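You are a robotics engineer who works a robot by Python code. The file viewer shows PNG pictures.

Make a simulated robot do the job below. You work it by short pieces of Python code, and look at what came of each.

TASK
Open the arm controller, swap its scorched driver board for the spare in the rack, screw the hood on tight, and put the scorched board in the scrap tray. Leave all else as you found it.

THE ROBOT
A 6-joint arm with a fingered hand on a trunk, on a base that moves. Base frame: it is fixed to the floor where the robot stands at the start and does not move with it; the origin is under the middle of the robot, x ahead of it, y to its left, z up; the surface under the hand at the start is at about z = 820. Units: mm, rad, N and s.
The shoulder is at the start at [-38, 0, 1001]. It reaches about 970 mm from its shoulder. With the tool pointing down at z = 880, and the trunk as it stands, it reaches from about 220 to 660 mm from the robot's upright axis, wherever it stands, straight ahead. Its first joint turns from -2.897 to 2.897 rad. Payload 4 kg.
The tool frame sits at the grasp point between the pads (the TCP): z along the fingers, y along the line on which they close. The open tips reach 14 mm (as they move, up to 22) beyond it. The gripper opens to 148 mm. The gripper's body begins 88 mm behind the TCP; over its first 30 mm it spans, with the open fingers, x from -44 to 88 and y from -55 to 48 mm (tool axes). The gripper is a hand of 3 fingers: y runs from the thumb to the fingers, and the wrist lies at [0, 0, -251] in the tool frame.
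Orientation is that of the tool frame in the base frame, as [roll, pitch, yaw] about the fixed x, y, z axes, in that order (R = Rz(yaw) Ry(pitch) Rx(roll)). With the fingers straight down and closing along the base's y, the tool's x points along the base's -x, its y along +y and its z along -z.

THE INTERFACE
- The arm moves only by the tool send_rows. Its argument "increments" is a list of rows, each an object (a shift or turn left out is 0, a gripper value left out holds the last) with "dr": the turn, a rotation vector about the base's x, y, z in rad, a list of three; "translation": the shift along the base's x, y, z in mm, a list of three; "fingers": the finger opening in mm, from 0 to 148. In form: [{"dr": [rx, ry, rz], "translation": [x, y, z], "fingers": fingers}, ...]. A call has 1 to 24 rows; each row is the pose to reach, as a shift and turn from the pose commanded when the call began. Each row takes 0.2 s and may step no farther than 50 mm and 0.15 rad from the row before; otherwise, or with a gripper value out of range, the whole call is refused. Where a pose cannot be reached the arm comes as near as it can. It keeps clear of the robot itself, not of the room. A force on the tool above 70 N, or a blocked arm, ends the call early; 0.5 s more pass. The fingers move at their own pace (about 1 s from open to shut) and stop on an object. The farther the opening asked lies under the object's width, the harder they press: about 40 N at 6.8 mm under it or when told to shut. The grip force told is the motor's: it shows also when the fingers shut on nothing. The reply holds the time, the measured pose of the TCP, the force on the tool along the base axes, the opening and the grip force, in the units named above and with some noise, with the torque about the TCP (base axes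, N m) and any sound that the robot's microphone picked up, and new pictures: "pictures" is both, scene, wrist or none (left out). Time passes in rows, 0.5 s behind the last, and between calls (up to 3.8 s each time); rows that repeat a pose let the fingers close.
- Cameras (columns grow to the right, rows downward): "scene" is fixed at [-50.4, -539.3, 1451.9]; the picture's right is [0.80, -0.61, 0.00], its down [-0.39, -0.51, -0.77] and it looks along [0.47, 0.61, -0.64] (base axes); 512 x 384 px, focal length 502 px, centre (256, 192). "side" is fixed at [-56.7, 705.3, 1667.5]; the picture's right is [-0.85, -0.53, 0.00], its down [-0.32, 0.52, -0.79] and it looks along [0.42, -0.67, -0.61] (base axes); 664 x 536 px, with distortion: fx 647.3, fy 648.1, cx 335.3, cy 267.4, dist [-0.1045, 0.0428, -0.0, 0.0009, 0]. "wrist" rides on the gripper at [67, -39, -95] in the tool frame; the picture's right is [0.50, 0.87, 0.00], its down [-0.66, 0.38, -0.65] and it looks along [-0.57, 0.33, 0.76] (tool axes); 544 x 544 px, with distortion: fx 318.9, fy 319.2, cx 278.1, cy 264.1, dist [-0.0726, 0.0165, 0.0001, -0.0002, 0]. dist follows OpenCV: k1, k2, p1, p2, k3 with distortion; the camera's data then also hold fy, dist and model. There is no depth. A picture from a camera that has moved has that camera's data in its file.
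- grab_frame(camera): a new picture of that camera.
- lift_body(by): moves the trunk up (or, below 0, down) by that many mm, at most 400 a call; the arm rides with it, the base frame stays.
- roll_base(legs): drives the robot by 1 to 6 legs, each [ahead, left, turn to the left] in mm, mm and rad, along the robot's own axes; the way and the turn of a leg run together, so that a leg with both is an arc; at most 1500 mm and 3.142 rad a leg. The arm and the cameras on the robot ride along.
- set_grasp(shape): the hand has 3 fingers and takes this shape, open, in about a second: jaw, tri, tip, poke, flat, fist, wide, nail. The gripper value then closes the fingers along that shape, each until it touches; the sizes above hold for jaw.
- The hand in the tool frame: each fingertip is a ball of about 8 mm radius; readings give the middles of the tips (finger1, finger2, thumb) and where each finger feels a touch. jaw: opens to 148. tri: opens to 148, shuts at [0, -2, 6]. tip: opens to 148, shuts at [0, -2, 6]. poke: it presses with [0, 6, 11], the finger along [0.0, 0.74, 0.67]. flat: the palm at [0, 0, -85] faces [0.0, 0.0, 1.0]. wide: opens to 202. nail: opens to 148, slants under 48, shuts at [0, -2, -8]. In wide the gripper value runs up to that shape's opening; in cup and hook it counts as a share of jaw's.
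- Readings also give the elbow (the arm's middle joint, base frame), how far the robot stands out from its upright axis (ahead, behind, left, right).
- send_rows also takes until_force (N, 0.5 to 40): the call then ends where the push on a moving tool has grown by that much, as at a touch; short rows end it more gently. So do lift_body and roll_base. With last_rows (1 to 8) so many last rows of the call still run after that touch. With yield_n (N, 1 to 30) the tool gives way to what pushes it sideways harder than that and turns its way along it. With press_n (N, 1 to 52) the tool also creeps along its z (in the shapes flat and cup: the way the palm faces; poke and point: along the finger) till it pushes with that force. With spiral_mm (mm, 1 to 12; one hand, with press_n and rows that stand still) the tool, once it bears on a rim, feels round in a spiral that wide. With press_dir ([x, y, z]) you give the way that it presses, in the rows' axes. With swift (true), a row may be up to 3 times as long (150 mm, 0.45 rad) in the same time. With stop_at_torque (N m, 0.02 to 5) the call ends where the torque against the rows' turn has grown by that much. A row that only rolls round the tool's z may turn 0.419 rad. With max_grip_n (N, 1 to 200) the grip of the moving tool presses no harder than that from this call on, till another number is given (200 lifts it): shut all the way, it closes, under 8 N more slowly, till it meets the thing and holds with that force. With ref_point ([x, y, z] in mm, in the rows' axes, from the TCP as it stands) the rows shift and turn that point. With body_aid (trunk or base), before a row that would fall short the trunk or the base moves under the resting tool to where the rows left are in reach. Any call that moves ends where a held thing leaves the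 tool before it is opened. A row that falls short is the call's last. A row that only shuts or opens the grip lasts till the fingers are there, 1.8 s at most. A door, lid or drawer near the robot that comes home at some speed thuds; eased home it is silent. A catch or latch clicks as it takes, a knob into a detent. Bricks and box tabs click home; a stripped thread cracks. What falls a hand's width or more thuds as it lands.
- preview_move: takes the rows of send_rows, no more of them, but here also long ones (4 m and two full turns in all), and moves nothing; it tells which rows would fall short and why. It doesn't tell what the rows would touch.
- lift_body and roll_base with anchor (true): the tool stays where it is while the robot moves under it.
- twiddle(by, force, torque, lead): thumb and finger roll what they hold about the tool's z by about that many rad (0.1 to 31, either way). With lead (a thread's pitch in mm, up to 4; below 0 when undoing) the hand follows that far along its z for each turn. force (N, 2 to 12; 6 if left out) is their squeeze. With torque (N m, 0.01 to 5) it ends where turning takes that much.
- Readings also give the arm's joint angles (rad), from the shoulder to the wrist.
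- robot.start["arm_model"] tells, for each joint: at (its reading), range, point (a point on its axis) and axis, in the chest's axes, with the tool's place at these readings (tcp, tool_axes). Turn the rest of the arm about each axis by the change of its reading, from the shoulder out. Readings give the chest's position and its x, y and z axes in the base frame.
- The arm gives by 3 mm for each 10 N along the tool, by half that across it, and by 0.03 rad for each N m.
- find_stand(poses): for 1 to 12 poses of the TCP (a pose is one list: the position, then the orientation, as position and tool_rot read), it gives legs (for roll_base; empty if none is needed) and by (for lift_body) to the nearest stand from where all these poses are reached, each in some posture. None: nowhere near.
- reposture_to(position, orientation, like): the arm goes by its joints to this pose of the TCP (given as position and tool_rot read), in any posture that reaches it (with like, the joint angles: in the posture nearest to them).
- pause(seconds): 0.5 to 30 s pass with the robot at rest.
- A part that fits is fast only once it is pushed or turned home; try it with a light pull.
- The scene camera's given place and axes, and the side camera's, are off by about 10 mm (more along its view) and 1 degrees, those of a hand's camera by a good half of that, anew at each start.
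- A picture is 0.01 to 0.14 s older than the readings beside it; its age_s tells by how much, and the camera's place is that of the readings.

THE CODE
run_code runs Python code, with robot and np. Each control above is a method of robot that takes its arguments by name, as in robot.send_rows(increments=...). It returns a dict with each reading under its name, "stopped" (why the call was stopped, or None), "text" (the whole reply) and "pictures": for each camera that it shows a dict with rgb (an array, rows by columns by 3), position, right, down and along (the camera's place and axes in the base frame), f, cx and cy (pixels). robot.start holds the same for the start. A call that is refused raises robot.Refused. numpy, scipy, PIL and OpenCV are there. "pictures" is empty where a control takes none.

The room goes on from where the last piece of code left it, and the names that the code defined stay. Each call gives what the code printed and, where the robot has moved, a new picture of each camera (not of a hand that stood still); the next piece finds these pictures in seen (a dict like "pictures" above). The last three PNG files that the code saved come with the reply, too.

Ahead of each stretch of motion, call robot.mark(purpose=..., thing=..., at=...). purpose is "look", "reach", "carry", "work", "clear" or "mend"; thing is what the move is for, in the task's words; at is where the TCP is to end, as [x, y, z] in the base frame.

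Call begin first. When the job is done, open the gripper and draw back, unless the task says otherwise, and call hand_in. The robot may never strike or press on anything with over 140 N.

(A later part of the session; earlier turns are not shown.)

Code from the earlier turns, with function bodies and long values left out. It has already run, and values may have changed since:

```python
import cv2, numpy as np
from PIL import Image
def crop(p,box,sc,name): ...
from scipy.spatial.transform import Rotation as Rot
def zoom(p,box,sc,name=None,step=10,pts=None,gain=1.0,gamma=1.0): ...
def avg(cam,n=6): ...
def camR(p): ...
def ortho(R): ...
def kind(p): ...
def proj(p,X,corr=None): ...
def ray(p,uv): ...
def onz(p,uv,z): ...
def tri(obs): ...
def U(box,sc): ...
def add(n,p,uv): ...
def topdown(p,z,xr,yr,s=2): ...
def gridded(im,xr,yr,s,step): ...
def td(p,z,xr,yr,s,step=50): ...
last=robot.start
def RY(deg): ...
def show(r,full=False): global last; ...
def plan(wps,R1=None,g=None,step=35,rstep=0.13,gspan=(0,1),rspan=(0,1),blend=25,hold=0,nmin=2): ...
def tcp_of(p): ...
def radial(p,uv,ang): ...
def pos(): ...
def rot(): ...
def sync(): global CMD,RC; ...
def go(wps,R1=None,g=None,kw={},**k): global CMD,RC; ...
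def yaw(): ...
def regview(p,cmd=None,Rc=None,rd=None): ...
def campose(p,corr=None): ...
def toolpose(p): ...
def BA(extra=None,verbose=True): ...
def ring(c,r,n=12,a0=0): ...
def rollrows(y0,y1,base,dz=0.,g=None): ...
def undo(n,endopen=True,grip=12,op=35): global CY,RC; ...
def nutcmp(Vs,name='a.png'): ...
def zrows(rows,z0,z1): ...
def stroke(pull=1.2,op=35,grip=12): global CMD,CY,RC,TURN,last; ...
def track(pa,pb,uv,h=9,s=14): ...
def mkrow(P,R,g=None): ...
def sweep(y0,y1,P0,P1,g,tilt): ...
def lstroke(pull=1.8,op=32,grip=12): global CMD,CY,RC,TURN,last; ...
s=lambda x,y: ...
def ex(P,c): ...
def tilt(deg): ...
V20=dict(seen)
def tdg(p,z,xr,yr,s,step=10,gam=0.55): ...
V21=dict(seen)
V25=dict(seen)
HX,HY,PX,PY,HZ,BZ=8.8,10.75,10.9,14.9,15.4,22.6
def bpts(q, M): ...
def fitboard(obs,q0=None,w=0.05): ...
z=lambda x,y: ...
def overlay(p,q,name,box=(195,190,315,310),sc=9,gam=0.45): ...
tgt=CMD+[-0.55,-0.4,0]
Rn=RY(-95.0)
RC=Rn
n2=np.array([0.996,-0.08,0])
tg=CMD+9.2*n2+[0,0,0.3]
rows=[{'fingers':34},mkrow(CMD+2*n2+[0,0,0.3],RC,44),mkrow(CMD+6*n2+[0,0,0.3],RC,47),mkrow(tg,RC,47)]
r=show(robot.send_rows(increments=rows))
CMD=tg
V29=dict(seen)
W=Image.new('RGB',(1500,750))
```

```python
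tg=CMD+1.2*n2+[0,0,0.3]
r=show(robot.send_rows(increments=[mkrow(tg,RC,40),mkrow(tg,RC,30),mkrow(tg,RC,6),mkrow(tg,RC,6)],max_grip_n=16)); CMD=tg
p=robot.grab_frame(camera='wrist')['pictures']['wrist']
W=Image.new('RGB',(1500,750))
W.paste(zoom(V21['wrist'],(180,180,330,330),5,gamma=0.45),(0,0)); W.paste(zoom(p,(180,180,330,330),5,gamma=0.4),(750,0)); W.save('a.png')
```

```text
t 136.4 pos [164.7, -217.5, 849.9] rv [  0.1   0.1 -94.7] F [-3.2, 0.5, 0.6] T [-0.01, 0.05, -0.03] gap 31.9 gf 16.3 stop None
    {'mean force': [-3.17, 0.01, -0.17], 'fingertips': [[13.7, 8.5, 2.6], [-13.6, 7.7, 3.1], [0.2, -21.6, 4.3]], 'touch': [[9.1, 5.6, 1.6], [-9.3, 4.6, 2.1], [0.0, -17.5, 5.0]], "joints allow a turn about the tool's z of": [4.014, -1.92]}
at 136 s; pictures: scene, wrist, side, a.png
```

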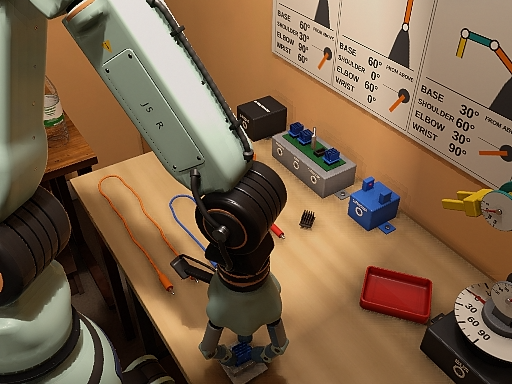

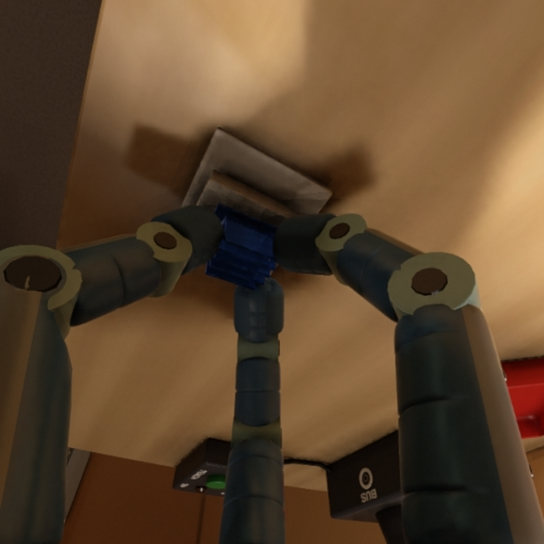

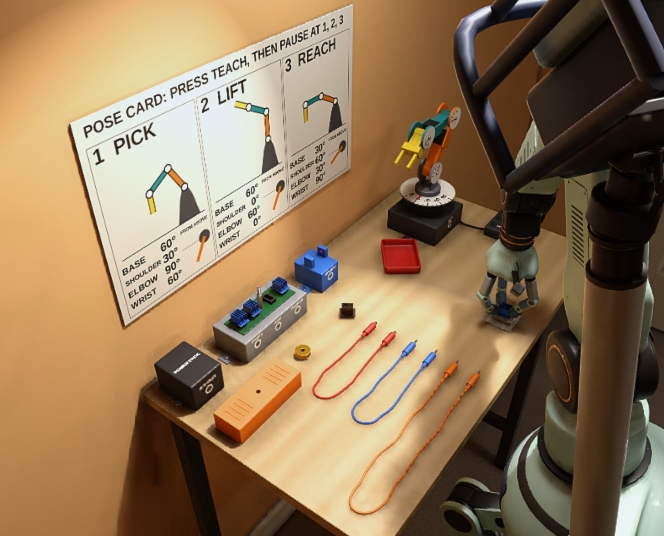

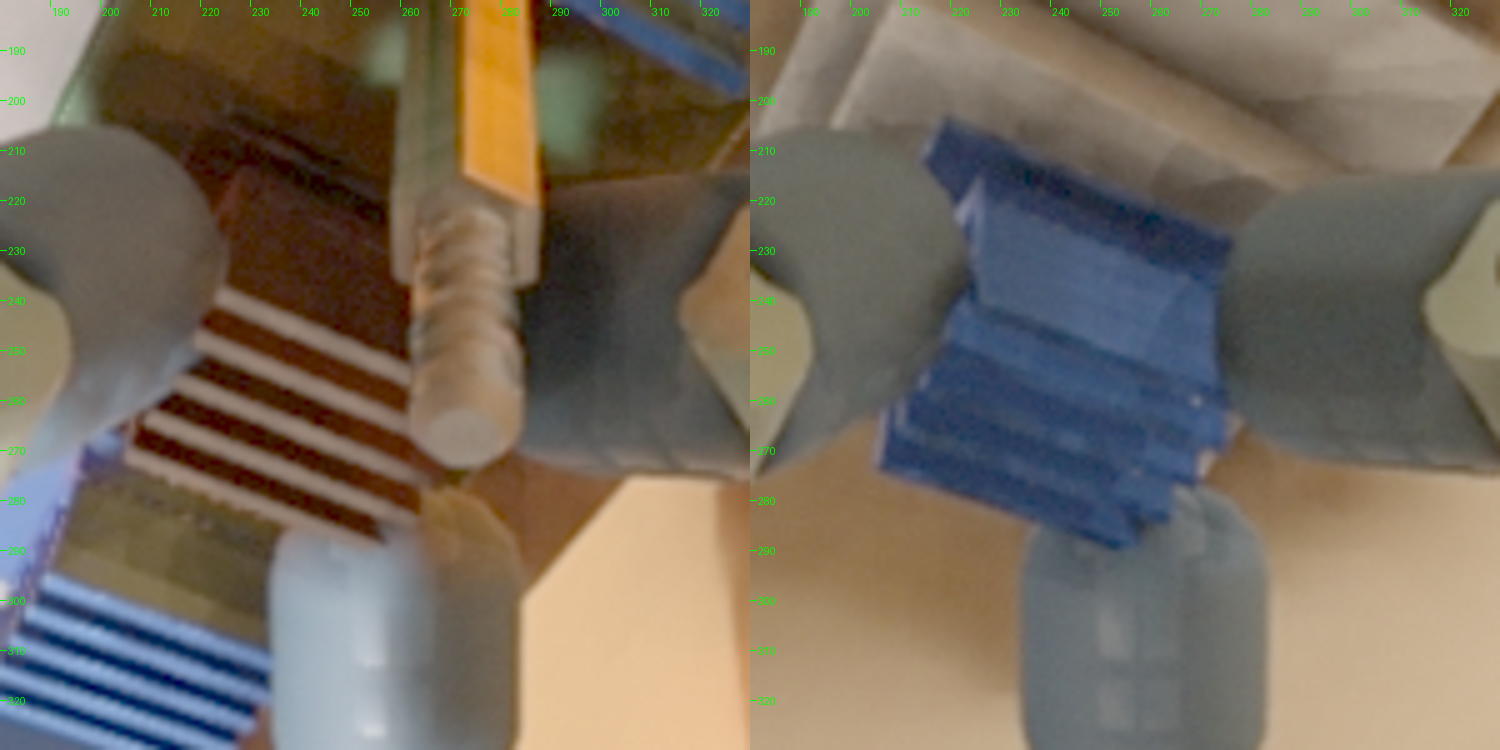

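```python
V30=dict(seen)
robot.mark(purpose='carry',thing="the spare driver board",at=[530.5,23.3,897])
r=show(robot.send_rows(increments=[mkrow(CMD-1.3*n2+[0,0,z],RC) for z in (1.5,4,8,13)],until_force=15))
if not r['stopped']:
    CMD=CMD-1.3*n2+[0,0,13]
    go([CMD+[0,0,25],[470,-10,945],[530.5,23.3,943],[530.5,23.3,922]],RY(-94.5),None,blend=25,step=42)
```

```text
t 137.6 pos [163.6, -217.7, 862.2] rv [  0.2  -0.  -94.7] F [1.0, 0.3, 0.0] T [-0.02, -0.02, 0.0] gap 31.5 gf 16.3 stop None
    {'fingertips': [[14.1, 8.2, 3.6], [-13.6, 7.7, 3.1], [-0.6, -22.1, 4.9]], 'touch': [[8.3, 5.9, 2.7], [-9.1, 6.5, 2.7], [-0.2, -16.5, 4.9]], "joints allow a turn about the tool's z of": [4.014, -1.92]}
rows 14
t 140.9 pos [531.0, 23.5, 922.5] rv [  0.1  -0.1 -94.7] F [0.6, -0.5, 0.2] T [0.01, 0.05, -0.02] gap 31.5 gf 15.9 stop None
    {'fingertips': [[14.1, 8.2, 3.6], [-13.6, 7.7, 3.1], [-0.6, -20.6, 4.0]], 'touch': [[9.3, 6.6, 2.7], [-9.0, 5.7, 3.4], [0.0, -15.8, 4.5]], "joints allow a turn about the tool's z of": [2.793, -3.142]}
at 141 s; pictures: scene, wrist, side
```

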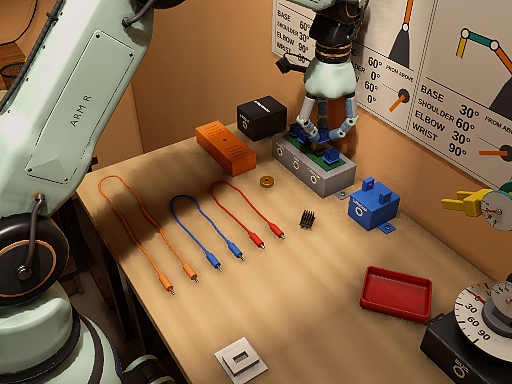

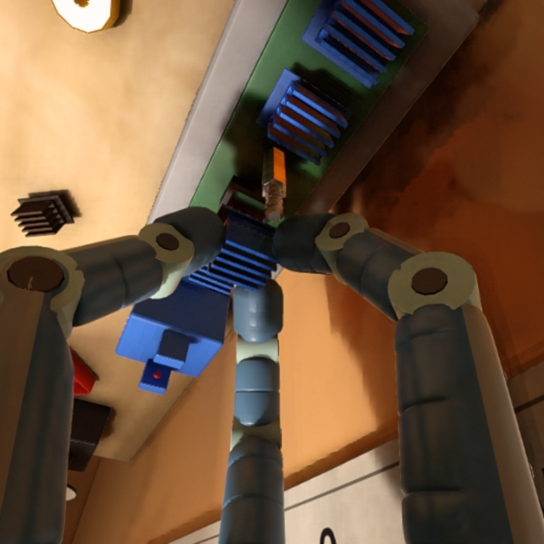

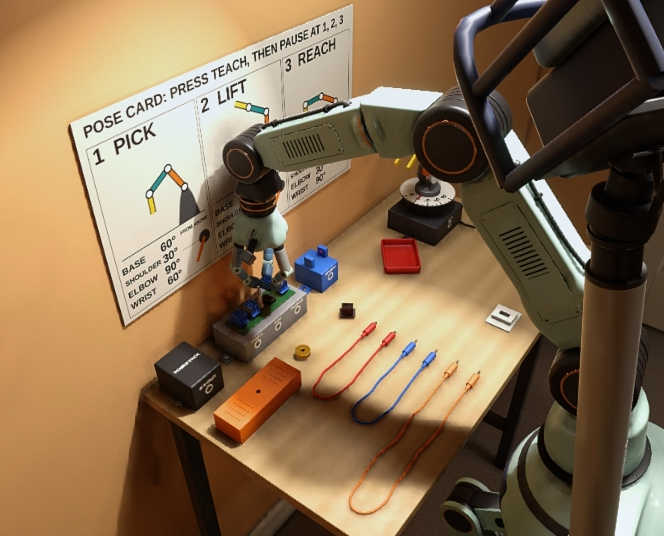

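```python
V31=dict(seen); L31=last; C31=CMD.copy()
regview(V31['wrist'],CMD,RC,last['position'])
zoom(V31['wrist'],(185,165,305,305),10,'a.png',gamma=0.42)
W=Image.new('RGB',(1440,1080))
W.paste(tdg(V31['wrist'],896.7,(495,555),(-30,120),9),(0,0)); W.paste(tdg(V31['wrist'],879.7,(495,555),(-30,120),9,gam=0.4),(0,540)); W.save('b.png')
print(toolpose(V31['wrist'])[0])
```

```text
[530.59950224  24.08768867 922.08427575]
at 141 s; pictures: a.png, b.png
```

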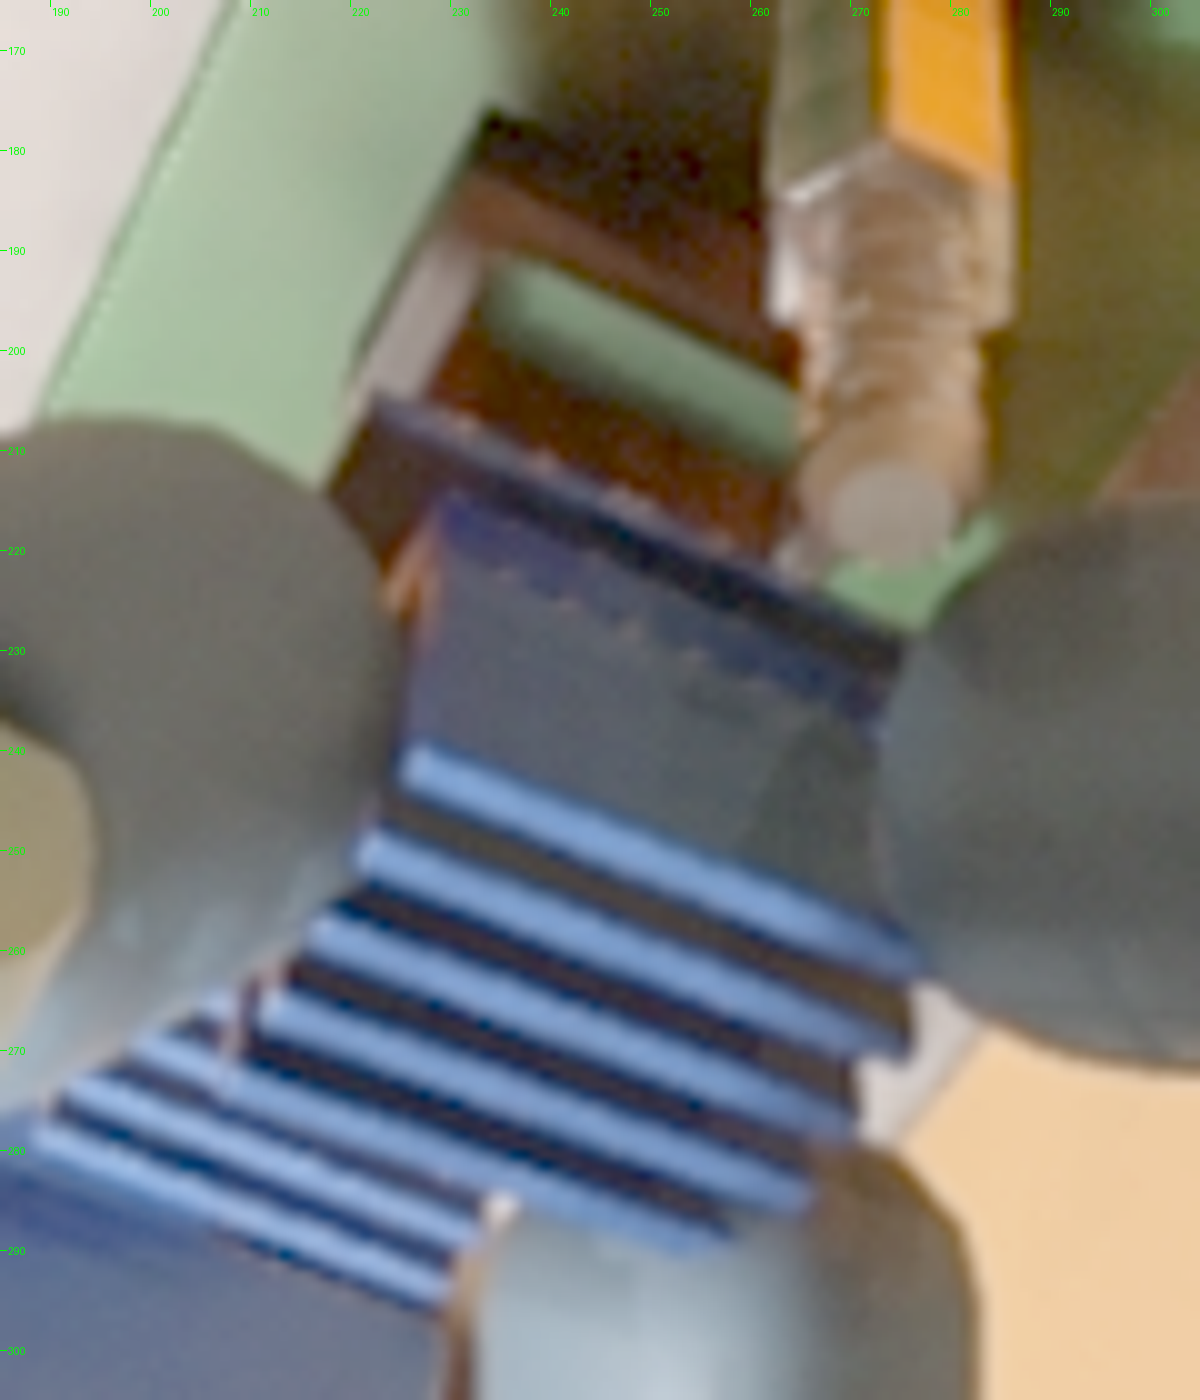

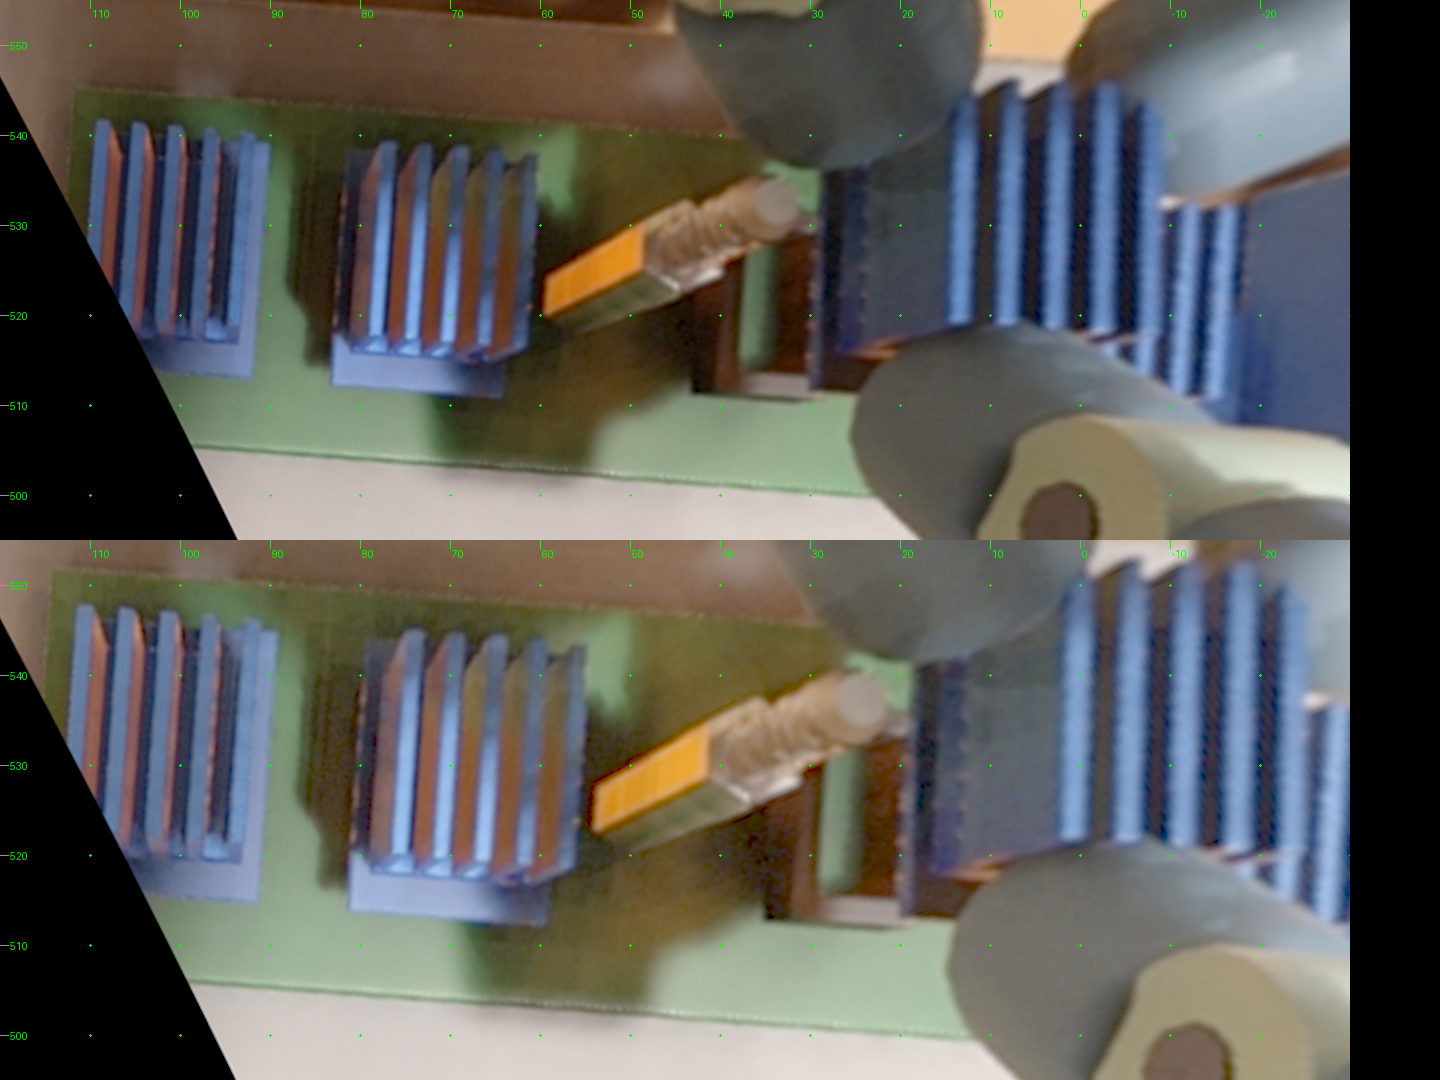

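```python
a=U((185,165),10)
q31=fitboard([((PX,-PY,HZ),a(372,405)),((HX,-HY,HZ),a(445,497)),((8.1,-HY,0),a(403,756)),((4.05,-HY,0),a(358,843)),((0,-HY,0),a(312,924)),((-4.05,-HY,0),a(266,1002)),((-8.1,-HY,0),a(222,1078)),((4.05,HY,0),a(912,1050)),((0,HY,0),a(864,1125)),((-4.05,HY,0),a(814,1198))],w=0.1)
P31,R31=toolpose(V31['wrist'])
plug=P31+R31.apply(bpts(q31,[[0,0,BZ]])[0]); top=P31+R31.apply(q31[:3]); print('plug',plug.round(2),'top',top.round(2))
Rb=R31*Rot.from_rotvec(q31[3:]); print('board vs socket',np.degrees((Rb*RY(-94.5).inv()).as_rotvec()).round(1))
overlay(V31['wrist'],q31,'a.png')
# the same fit on the scorched board as it sat in the socket
a2=U((180,180),5)
q20=fitboard([((PX,-PY,HZ),a2(193,103)),((HX,-HY,HZ),a2(221,150)),((8.1,-HY,0),a2(186,268)),((4.05,-HY,0),a2(162,312)),((0,-HY,0),a2(138,354)),((-4.05,-HY,0),a2(115,392)),((-8.1,-HY,0),a2(93,431)),((0,HY,0),a2(414,465)),((-4.05,HY,0),a2(389,503)),((-8.1,HY,0),a2(364,538))],w=0.1)
P20,R20=toolpose(V20['wrist']); print(P20+R20.apply(q20[:3]),P20+R20.apply(bpts(q20,[[0,0,BZ]])[0]),np.degrees((R20*Rot.from_rotvec(q20[3:])*RY(-94.5).inv()).as_rotvec()).round(1))
```

```text
top [-0.53 -5.18  0.08] rot [ 1.3 -0.7 -2.2] plug [-0.81 -5.67 22.67] res 0.8
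plug [524.9   23.72 899.41] top [525.4   23.98 922.  ]
board vs socket [-0.6  1.3  2.1]
top [-1.31 -8.38  1.95] rot [-2.5 -0.7 -1.5] plug [-1.56 -7.39 24.53] res 2.0
[524.63540467  22.93203144 895.59061593] [525.66020937  22.62221843 873.01598878] [-0.8 -2.6  1.8]
at 141 s; pictures: a.png
```

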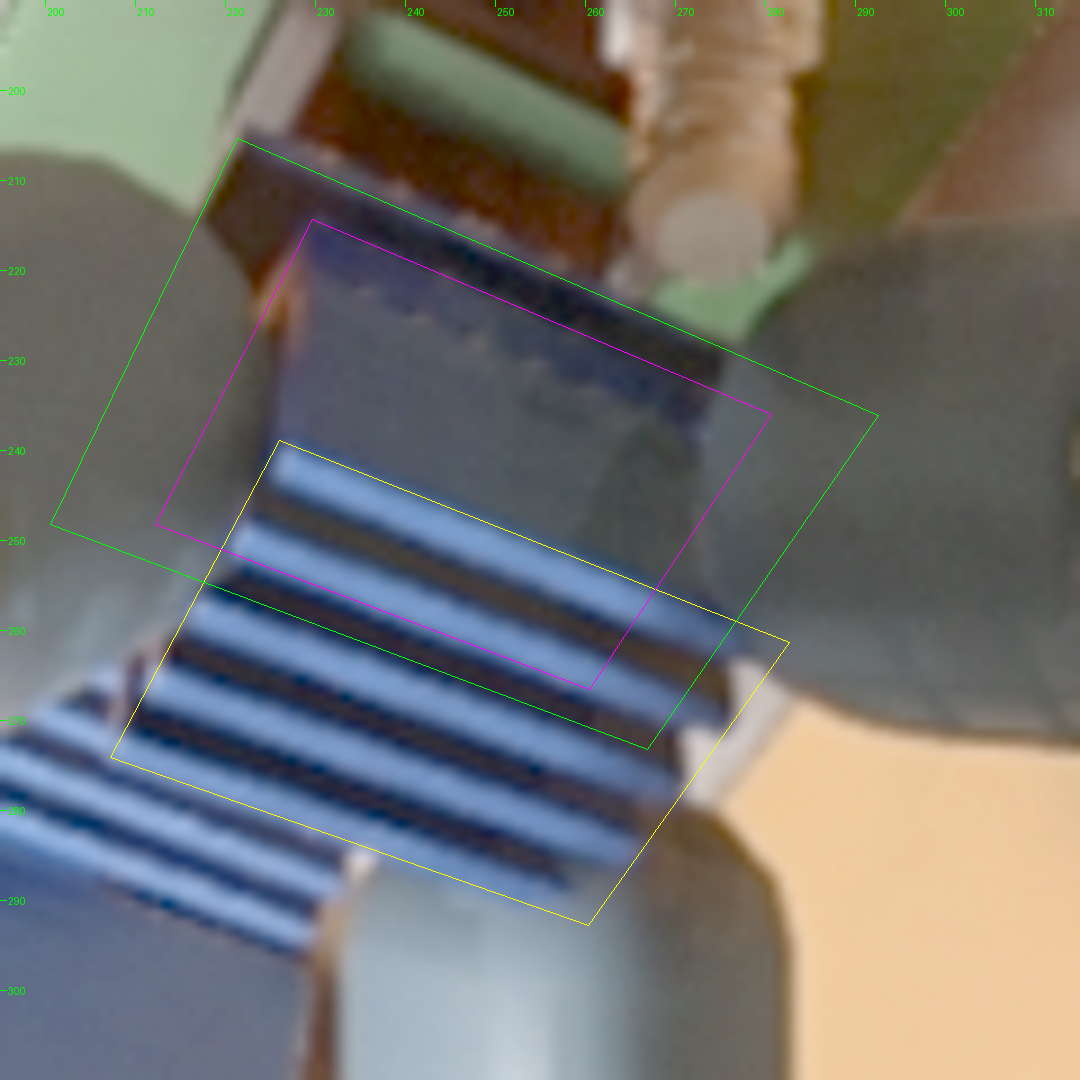

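```python
robot.mark(purpose='work',thing="the spare driver board (plug in)",at=[529.6,23.3,896.7])
tgt=CMD+[-0.9,0,0]; Rn=tilt(1.4)*RY(-95.5)
rows=[mkrow(tgt+[0,0,-z],Rn) for z in (4,9,13.5,16.5,18,19.2,20.4,21.6,22.8,24,25.2,26.4,27.4)]
r=show(robot.send_rows(increments=rows,until_force=4))
RC=Rn; CMD=np.r_[tgt[:2],r['position'][2]] if r['stopped'] else tgt+[0,0,-27.4]
```

```text
t 143.4 pos [530.8, 24.1, 902.7] rv [  0.9  -1.1 -95.3] F [0.4, -0.8, -0.2] T [0.03, -0.02, -0.02] gap 31.4 gf 15.9 stop stopped in row 10: the force on the tool changed by as much as was asked; the commanded pose now lies on the row's line, as far along as the tool got
    {'fingertips': [[14.1, 8.2, 3.6], [-13.6, 7.7, 3.1], [-0.6, -20.6, 4.0]], 'touch': [[8.7, 6.6, 2.7], [-9.4, 7.1, 2.5], [0.5, -16.4, 5.0]], "joints allow a turn about the tool's z of": [2.793, -3.142], 'stopped in row 10': "the force on the tool changed by as much as was asked; the commanded pose now lies on the row's line, as far along as the tool got"}
at 143 s; pictures: scene, wrist, side
```

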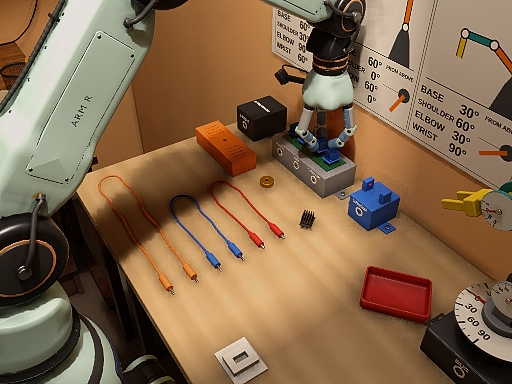

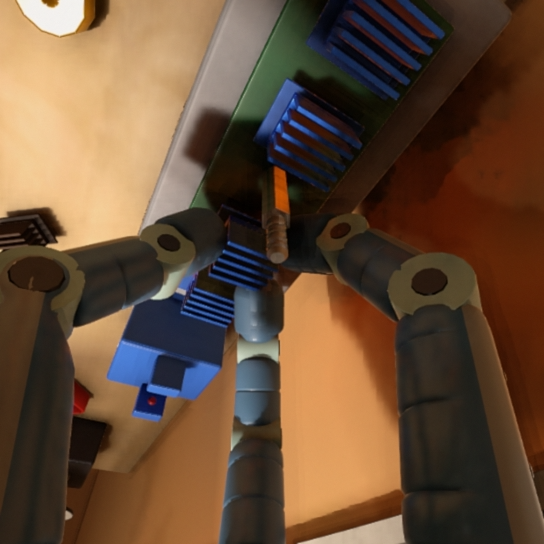

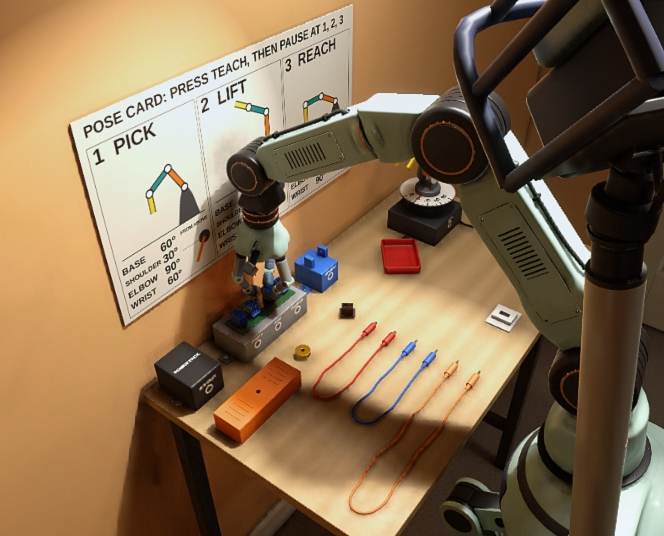

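```python
V32=dict(seen); L32=last
regview(V32['wrist'],CMD,RC,last['position'])
print(toolpose(V32['wrist'])[0])
W=Image.new('RGB',(1500,900))
W.paste(zoom(V21['wrist'],(170,170,320,350),5,gamma=0.45),(0,0)); W.paste(zoom(V32['wrist'],(170,170,320,350),5,gamma=0.45),(750,0)); W.save('a.png')
W=Image.new('RGB',(1440,1080))
W.paste(tdg(V32['wrist'],896.7,(495,555),(-30,120),9),(0,0)); W.paste(tdg(V32['wrist'],902.3,(495,555),(-30,120),9,gam=0.45),(0,540)); W.save('b.png')
W=Image.new('RGB',(1500,750))
W.paste(zoom(V32['scene'],(295,115,355,175),12.5,gamma=0.5),(0,0)); W.paste(zoom(V32['side'],(235,265,295,325),12.5,gamma=0.5),(750,0)); W.save('c.png')
```

```text
[530.23541366  23.70916539 902.0331985 ]
at 143 s; pictures: a.png, b.png, c.png
```

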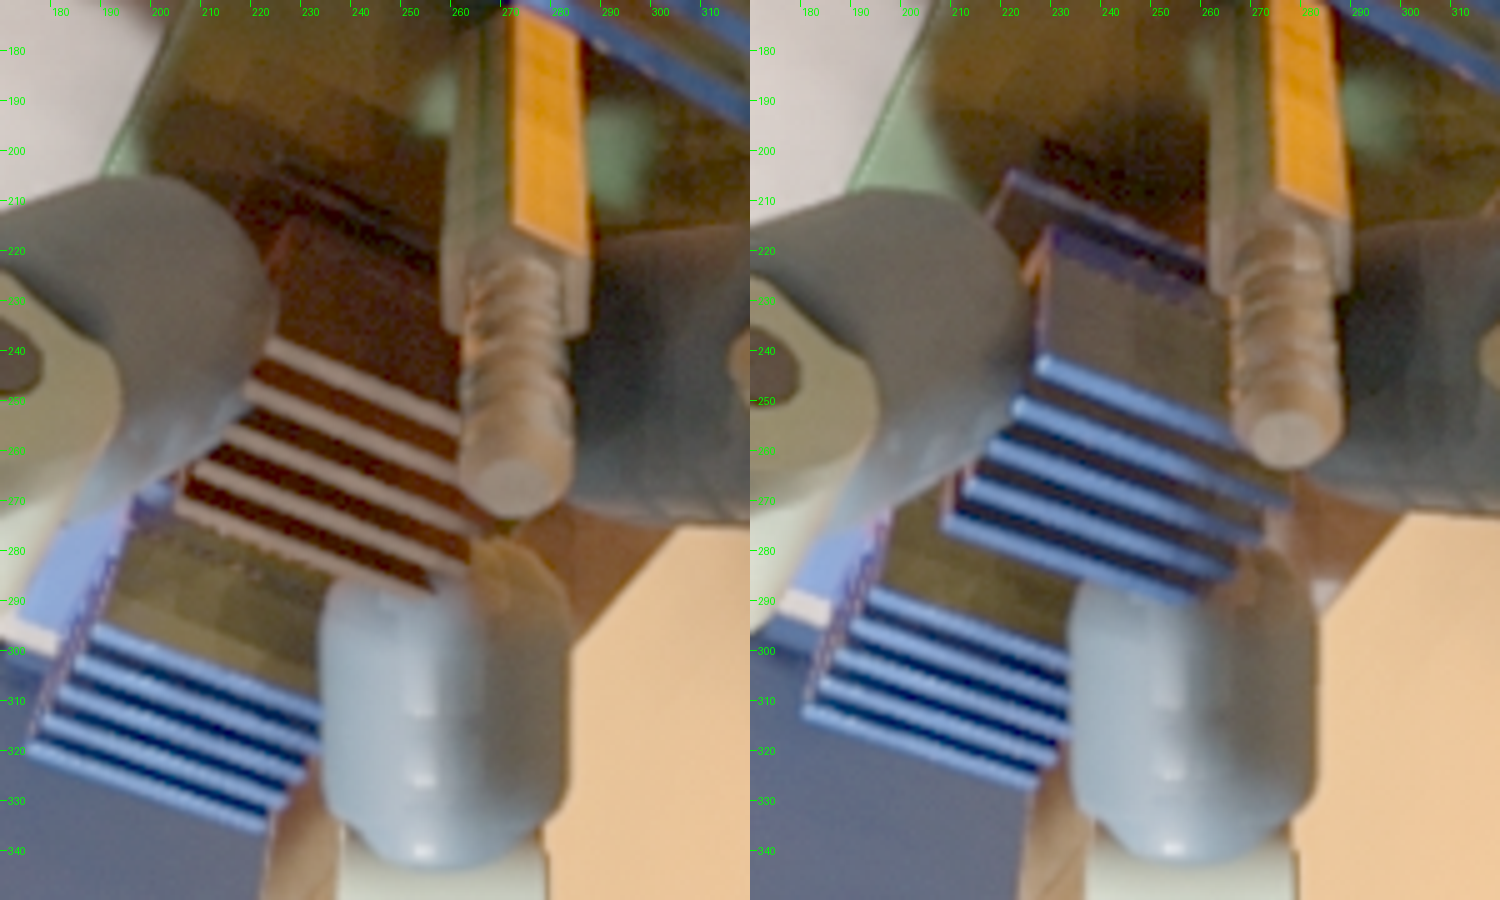

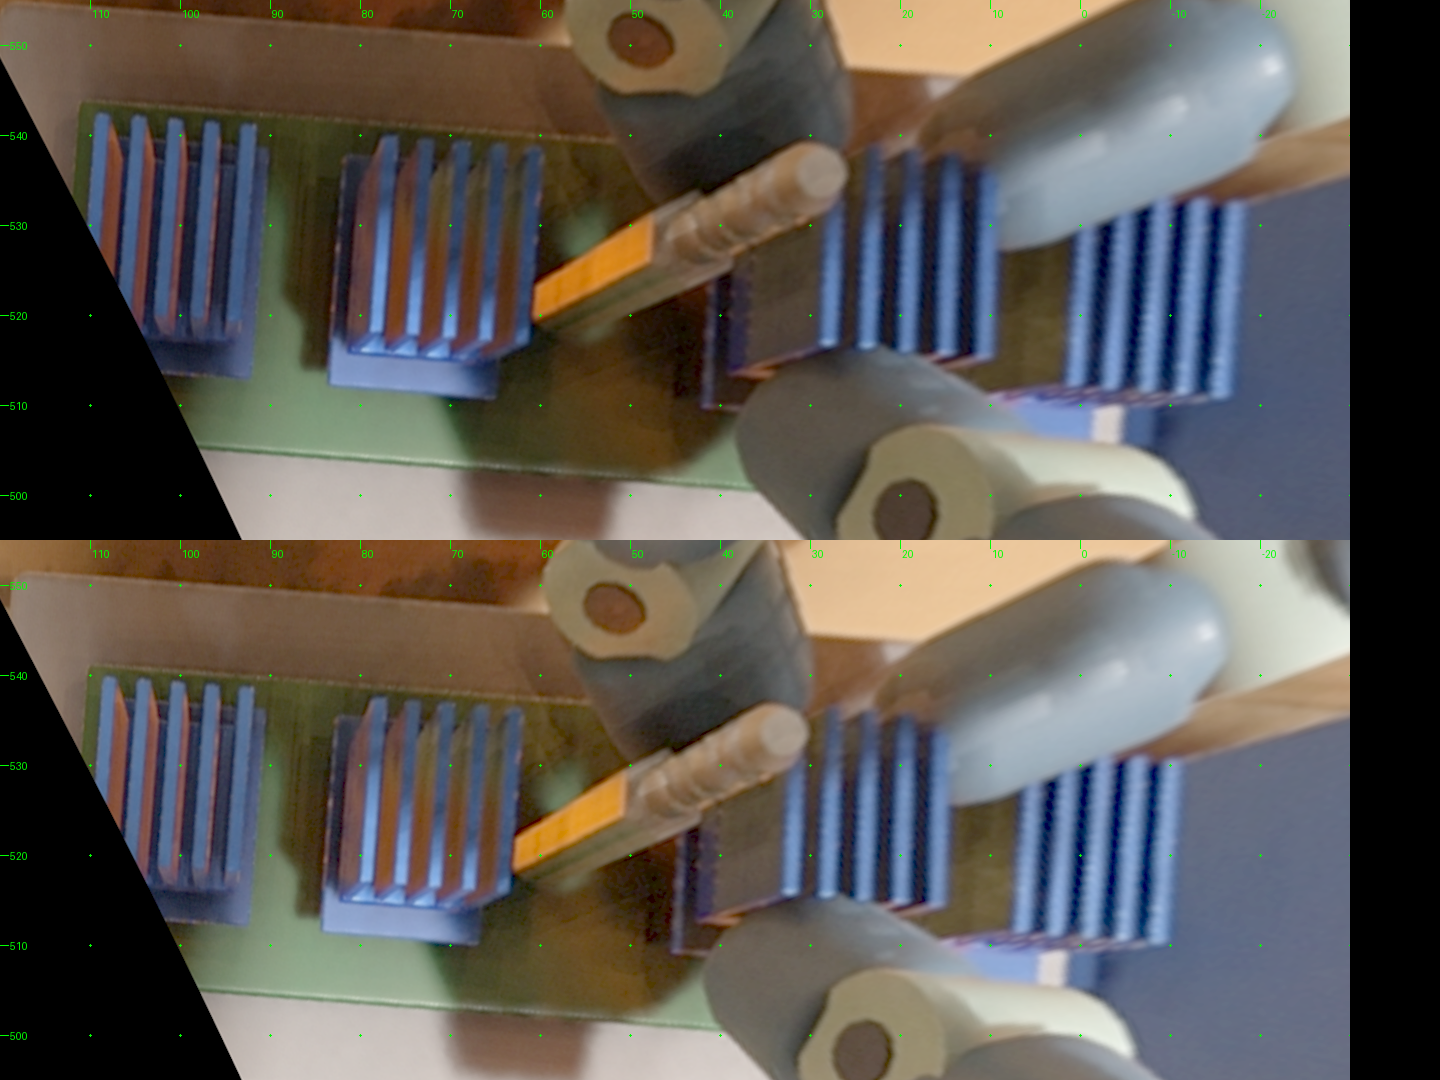

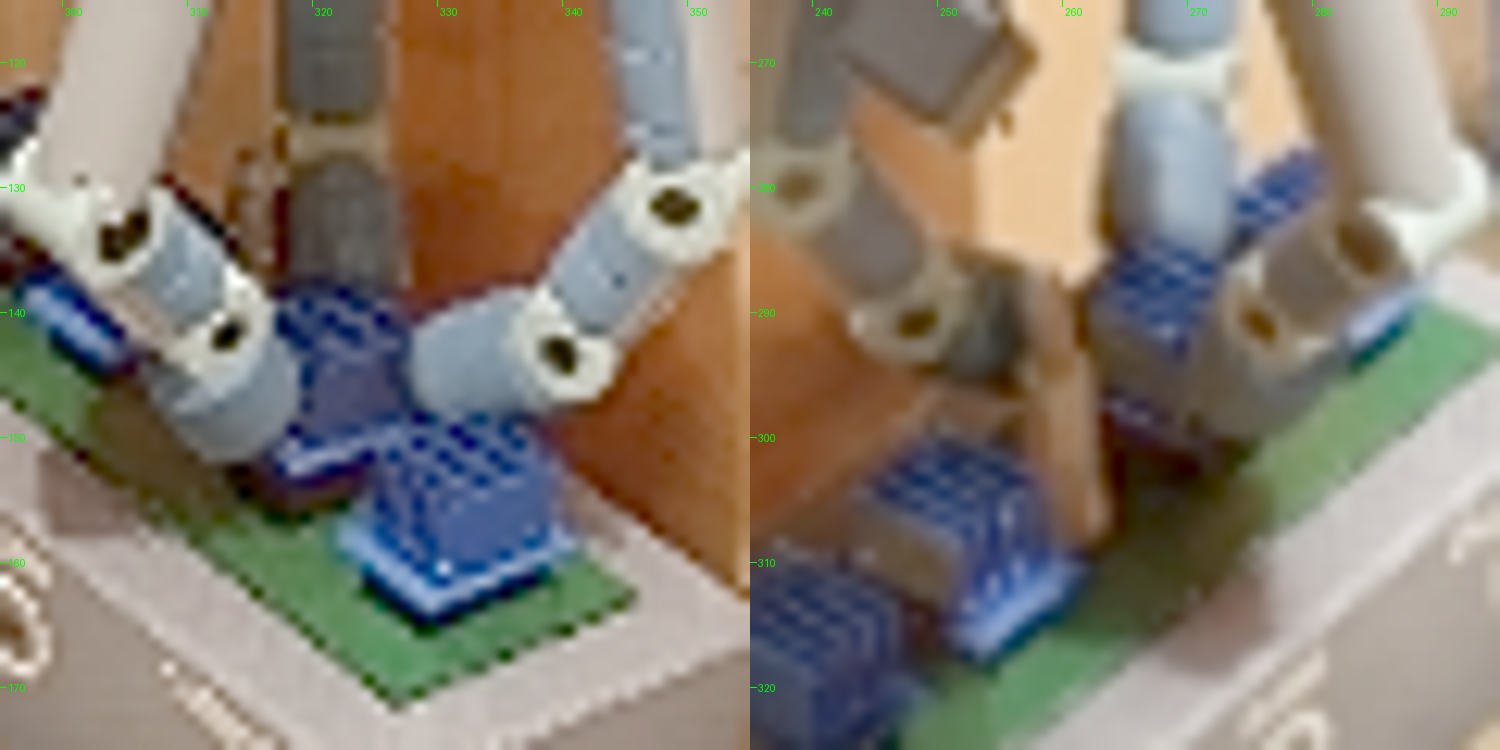

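```python
a=U((170,170),5); aa=lambda x,y:a(x-750,y)
q32=fitboard([((PX,-PY,HZ),aa(1009,177)),((HX,-HY,HZ),aa(1051,228)),((8.1,-HY,0),aa(1037,362)),((4.05,-HY,0),aa(1014,405)),((0,-HY,0),aa(989,445)),((-4.05,-HY,0),aa(965,484)),((-8.1,-HY,0),aa(942,521)),((4.05,HY,0),aa(1292,501)),((0,HY,0),aa(1265,540)),((-4.05,HY,0),aa(1240,577))],w=0.1)
P32,R32=toolpose(V32['wrist'])
print('plug',(P32+R32.apply(bpts(q32,[[0,0,BZ]])[0])).round(2),'board vs socket',np.degrees((R32*Rot.from_rotvec(q32[3:])*RY(-94.5).inv()).as_rotvec()).round(1))
pl_t=bpts(q32,[[0,0,BZ]])[0]
def pivot(Rn,shift): return CMD+RC.apply(pl_t)-Rn.apply(pl_t)+np.array(shift)
Rn=tilt(4.0)*RY(-96.6); tgt=pivot(Rn,[0.6,0,0]); print(tgt)
rows=[mkrow(tgt+[0,0,z],Rn) for z in (0.5,0.3,-0.7,-1.7,-2.7,-3.7,-4.7,-5.7,-6.7,-7.7)]
r=show(robot.send_rows(increments=rows,until_force=3.5))
RC=Rn; CMD=np.r_[tgt[:2],r['position'][2]] if r['stopped'] else tgt+[0,0,-7.7]
```

```text
top [ 0.21 -4.75 -0.98] rot [ 3.9 -0.5 -1.5] plug [-0.02 -6.27 21.57] res 0.9
plug [524.48  24.19 880.33] board vs socket [-0.4  2.6  0.8]
[529.19953835  23.25666112 902.93761509]
t 145.0 pos [529.4, 21.9, 902.8] rv [  3.2  -3.1 -96.5] F [-0.2, -0.7, 1.4] T [-0.02, 0.06, 0.03] gap 30.4 gf 15.8 stop stopped in row 5: the force on the tool changed by as much as was asked; the commanded pose now lies on the row's line, as far along as the tool got
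    {'fingertips': [[14.1, 8.2, 3.6], [-14.1, 8.8, 2.6], [-0.6, -20.6, 4.0]], 'touch': [[8.3, 7.3, 2.4], [-8.6, 6.9, 3.0], [-0.5, -14.6, 5.6]], "joints allow a turn about the tool's z of": [2.793, -3.142], 'stopped in row 5': "the force on the tool changed by as much as was asked; the commanded pose now lies on the row's line, as far along as the tool got"}
at 145 s; pictures: scene, wrist, side
```

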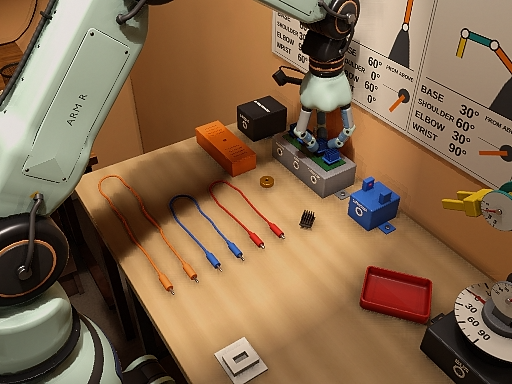

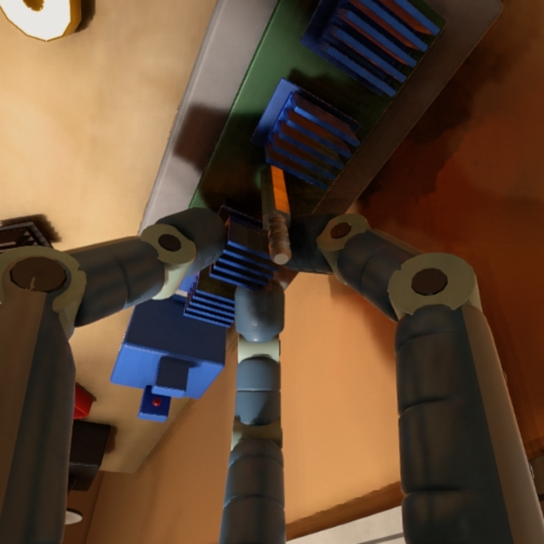

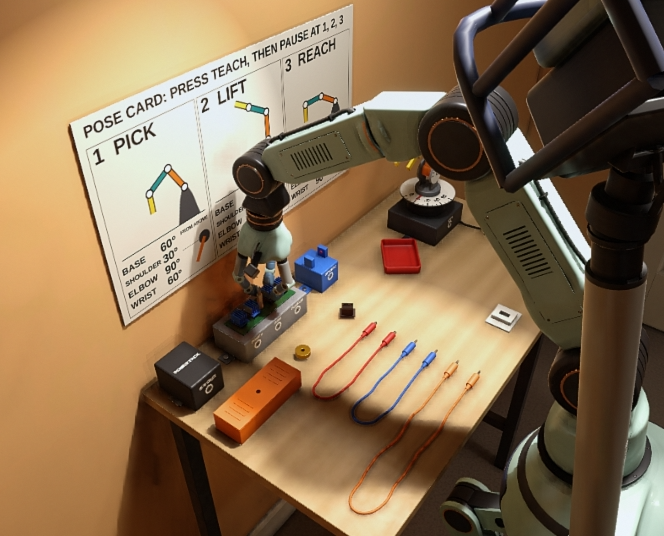

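```python
V33=dict(seen); L33=last
regview(V33['wrist'],CMD,RC,last['position'])
print(toolpose(V33['wrist'])[0])
zoom(V25['wrist'],(45,425,245,544),7,'a.png',gamma=0.5)
W=Image.new('RGB',(1500,900))
W.paste(zoom(V32['wrist'],(195,185,295,305),7.5,gamma=0.4),(0,0)); W.paste(zoom(V33['wrist'],(195,185,295,305),7.5,gamma=0.4),(750,0)); W.save('b.png')
tdg(V31['wrist'],879.7,(505,545),(10,45),28,5,gam=0.35).save('c.png')
```

```text
[529.47050287  22.99401647 902.60906153]
at 145 s; pictures: a.png, b.png, c.png
```

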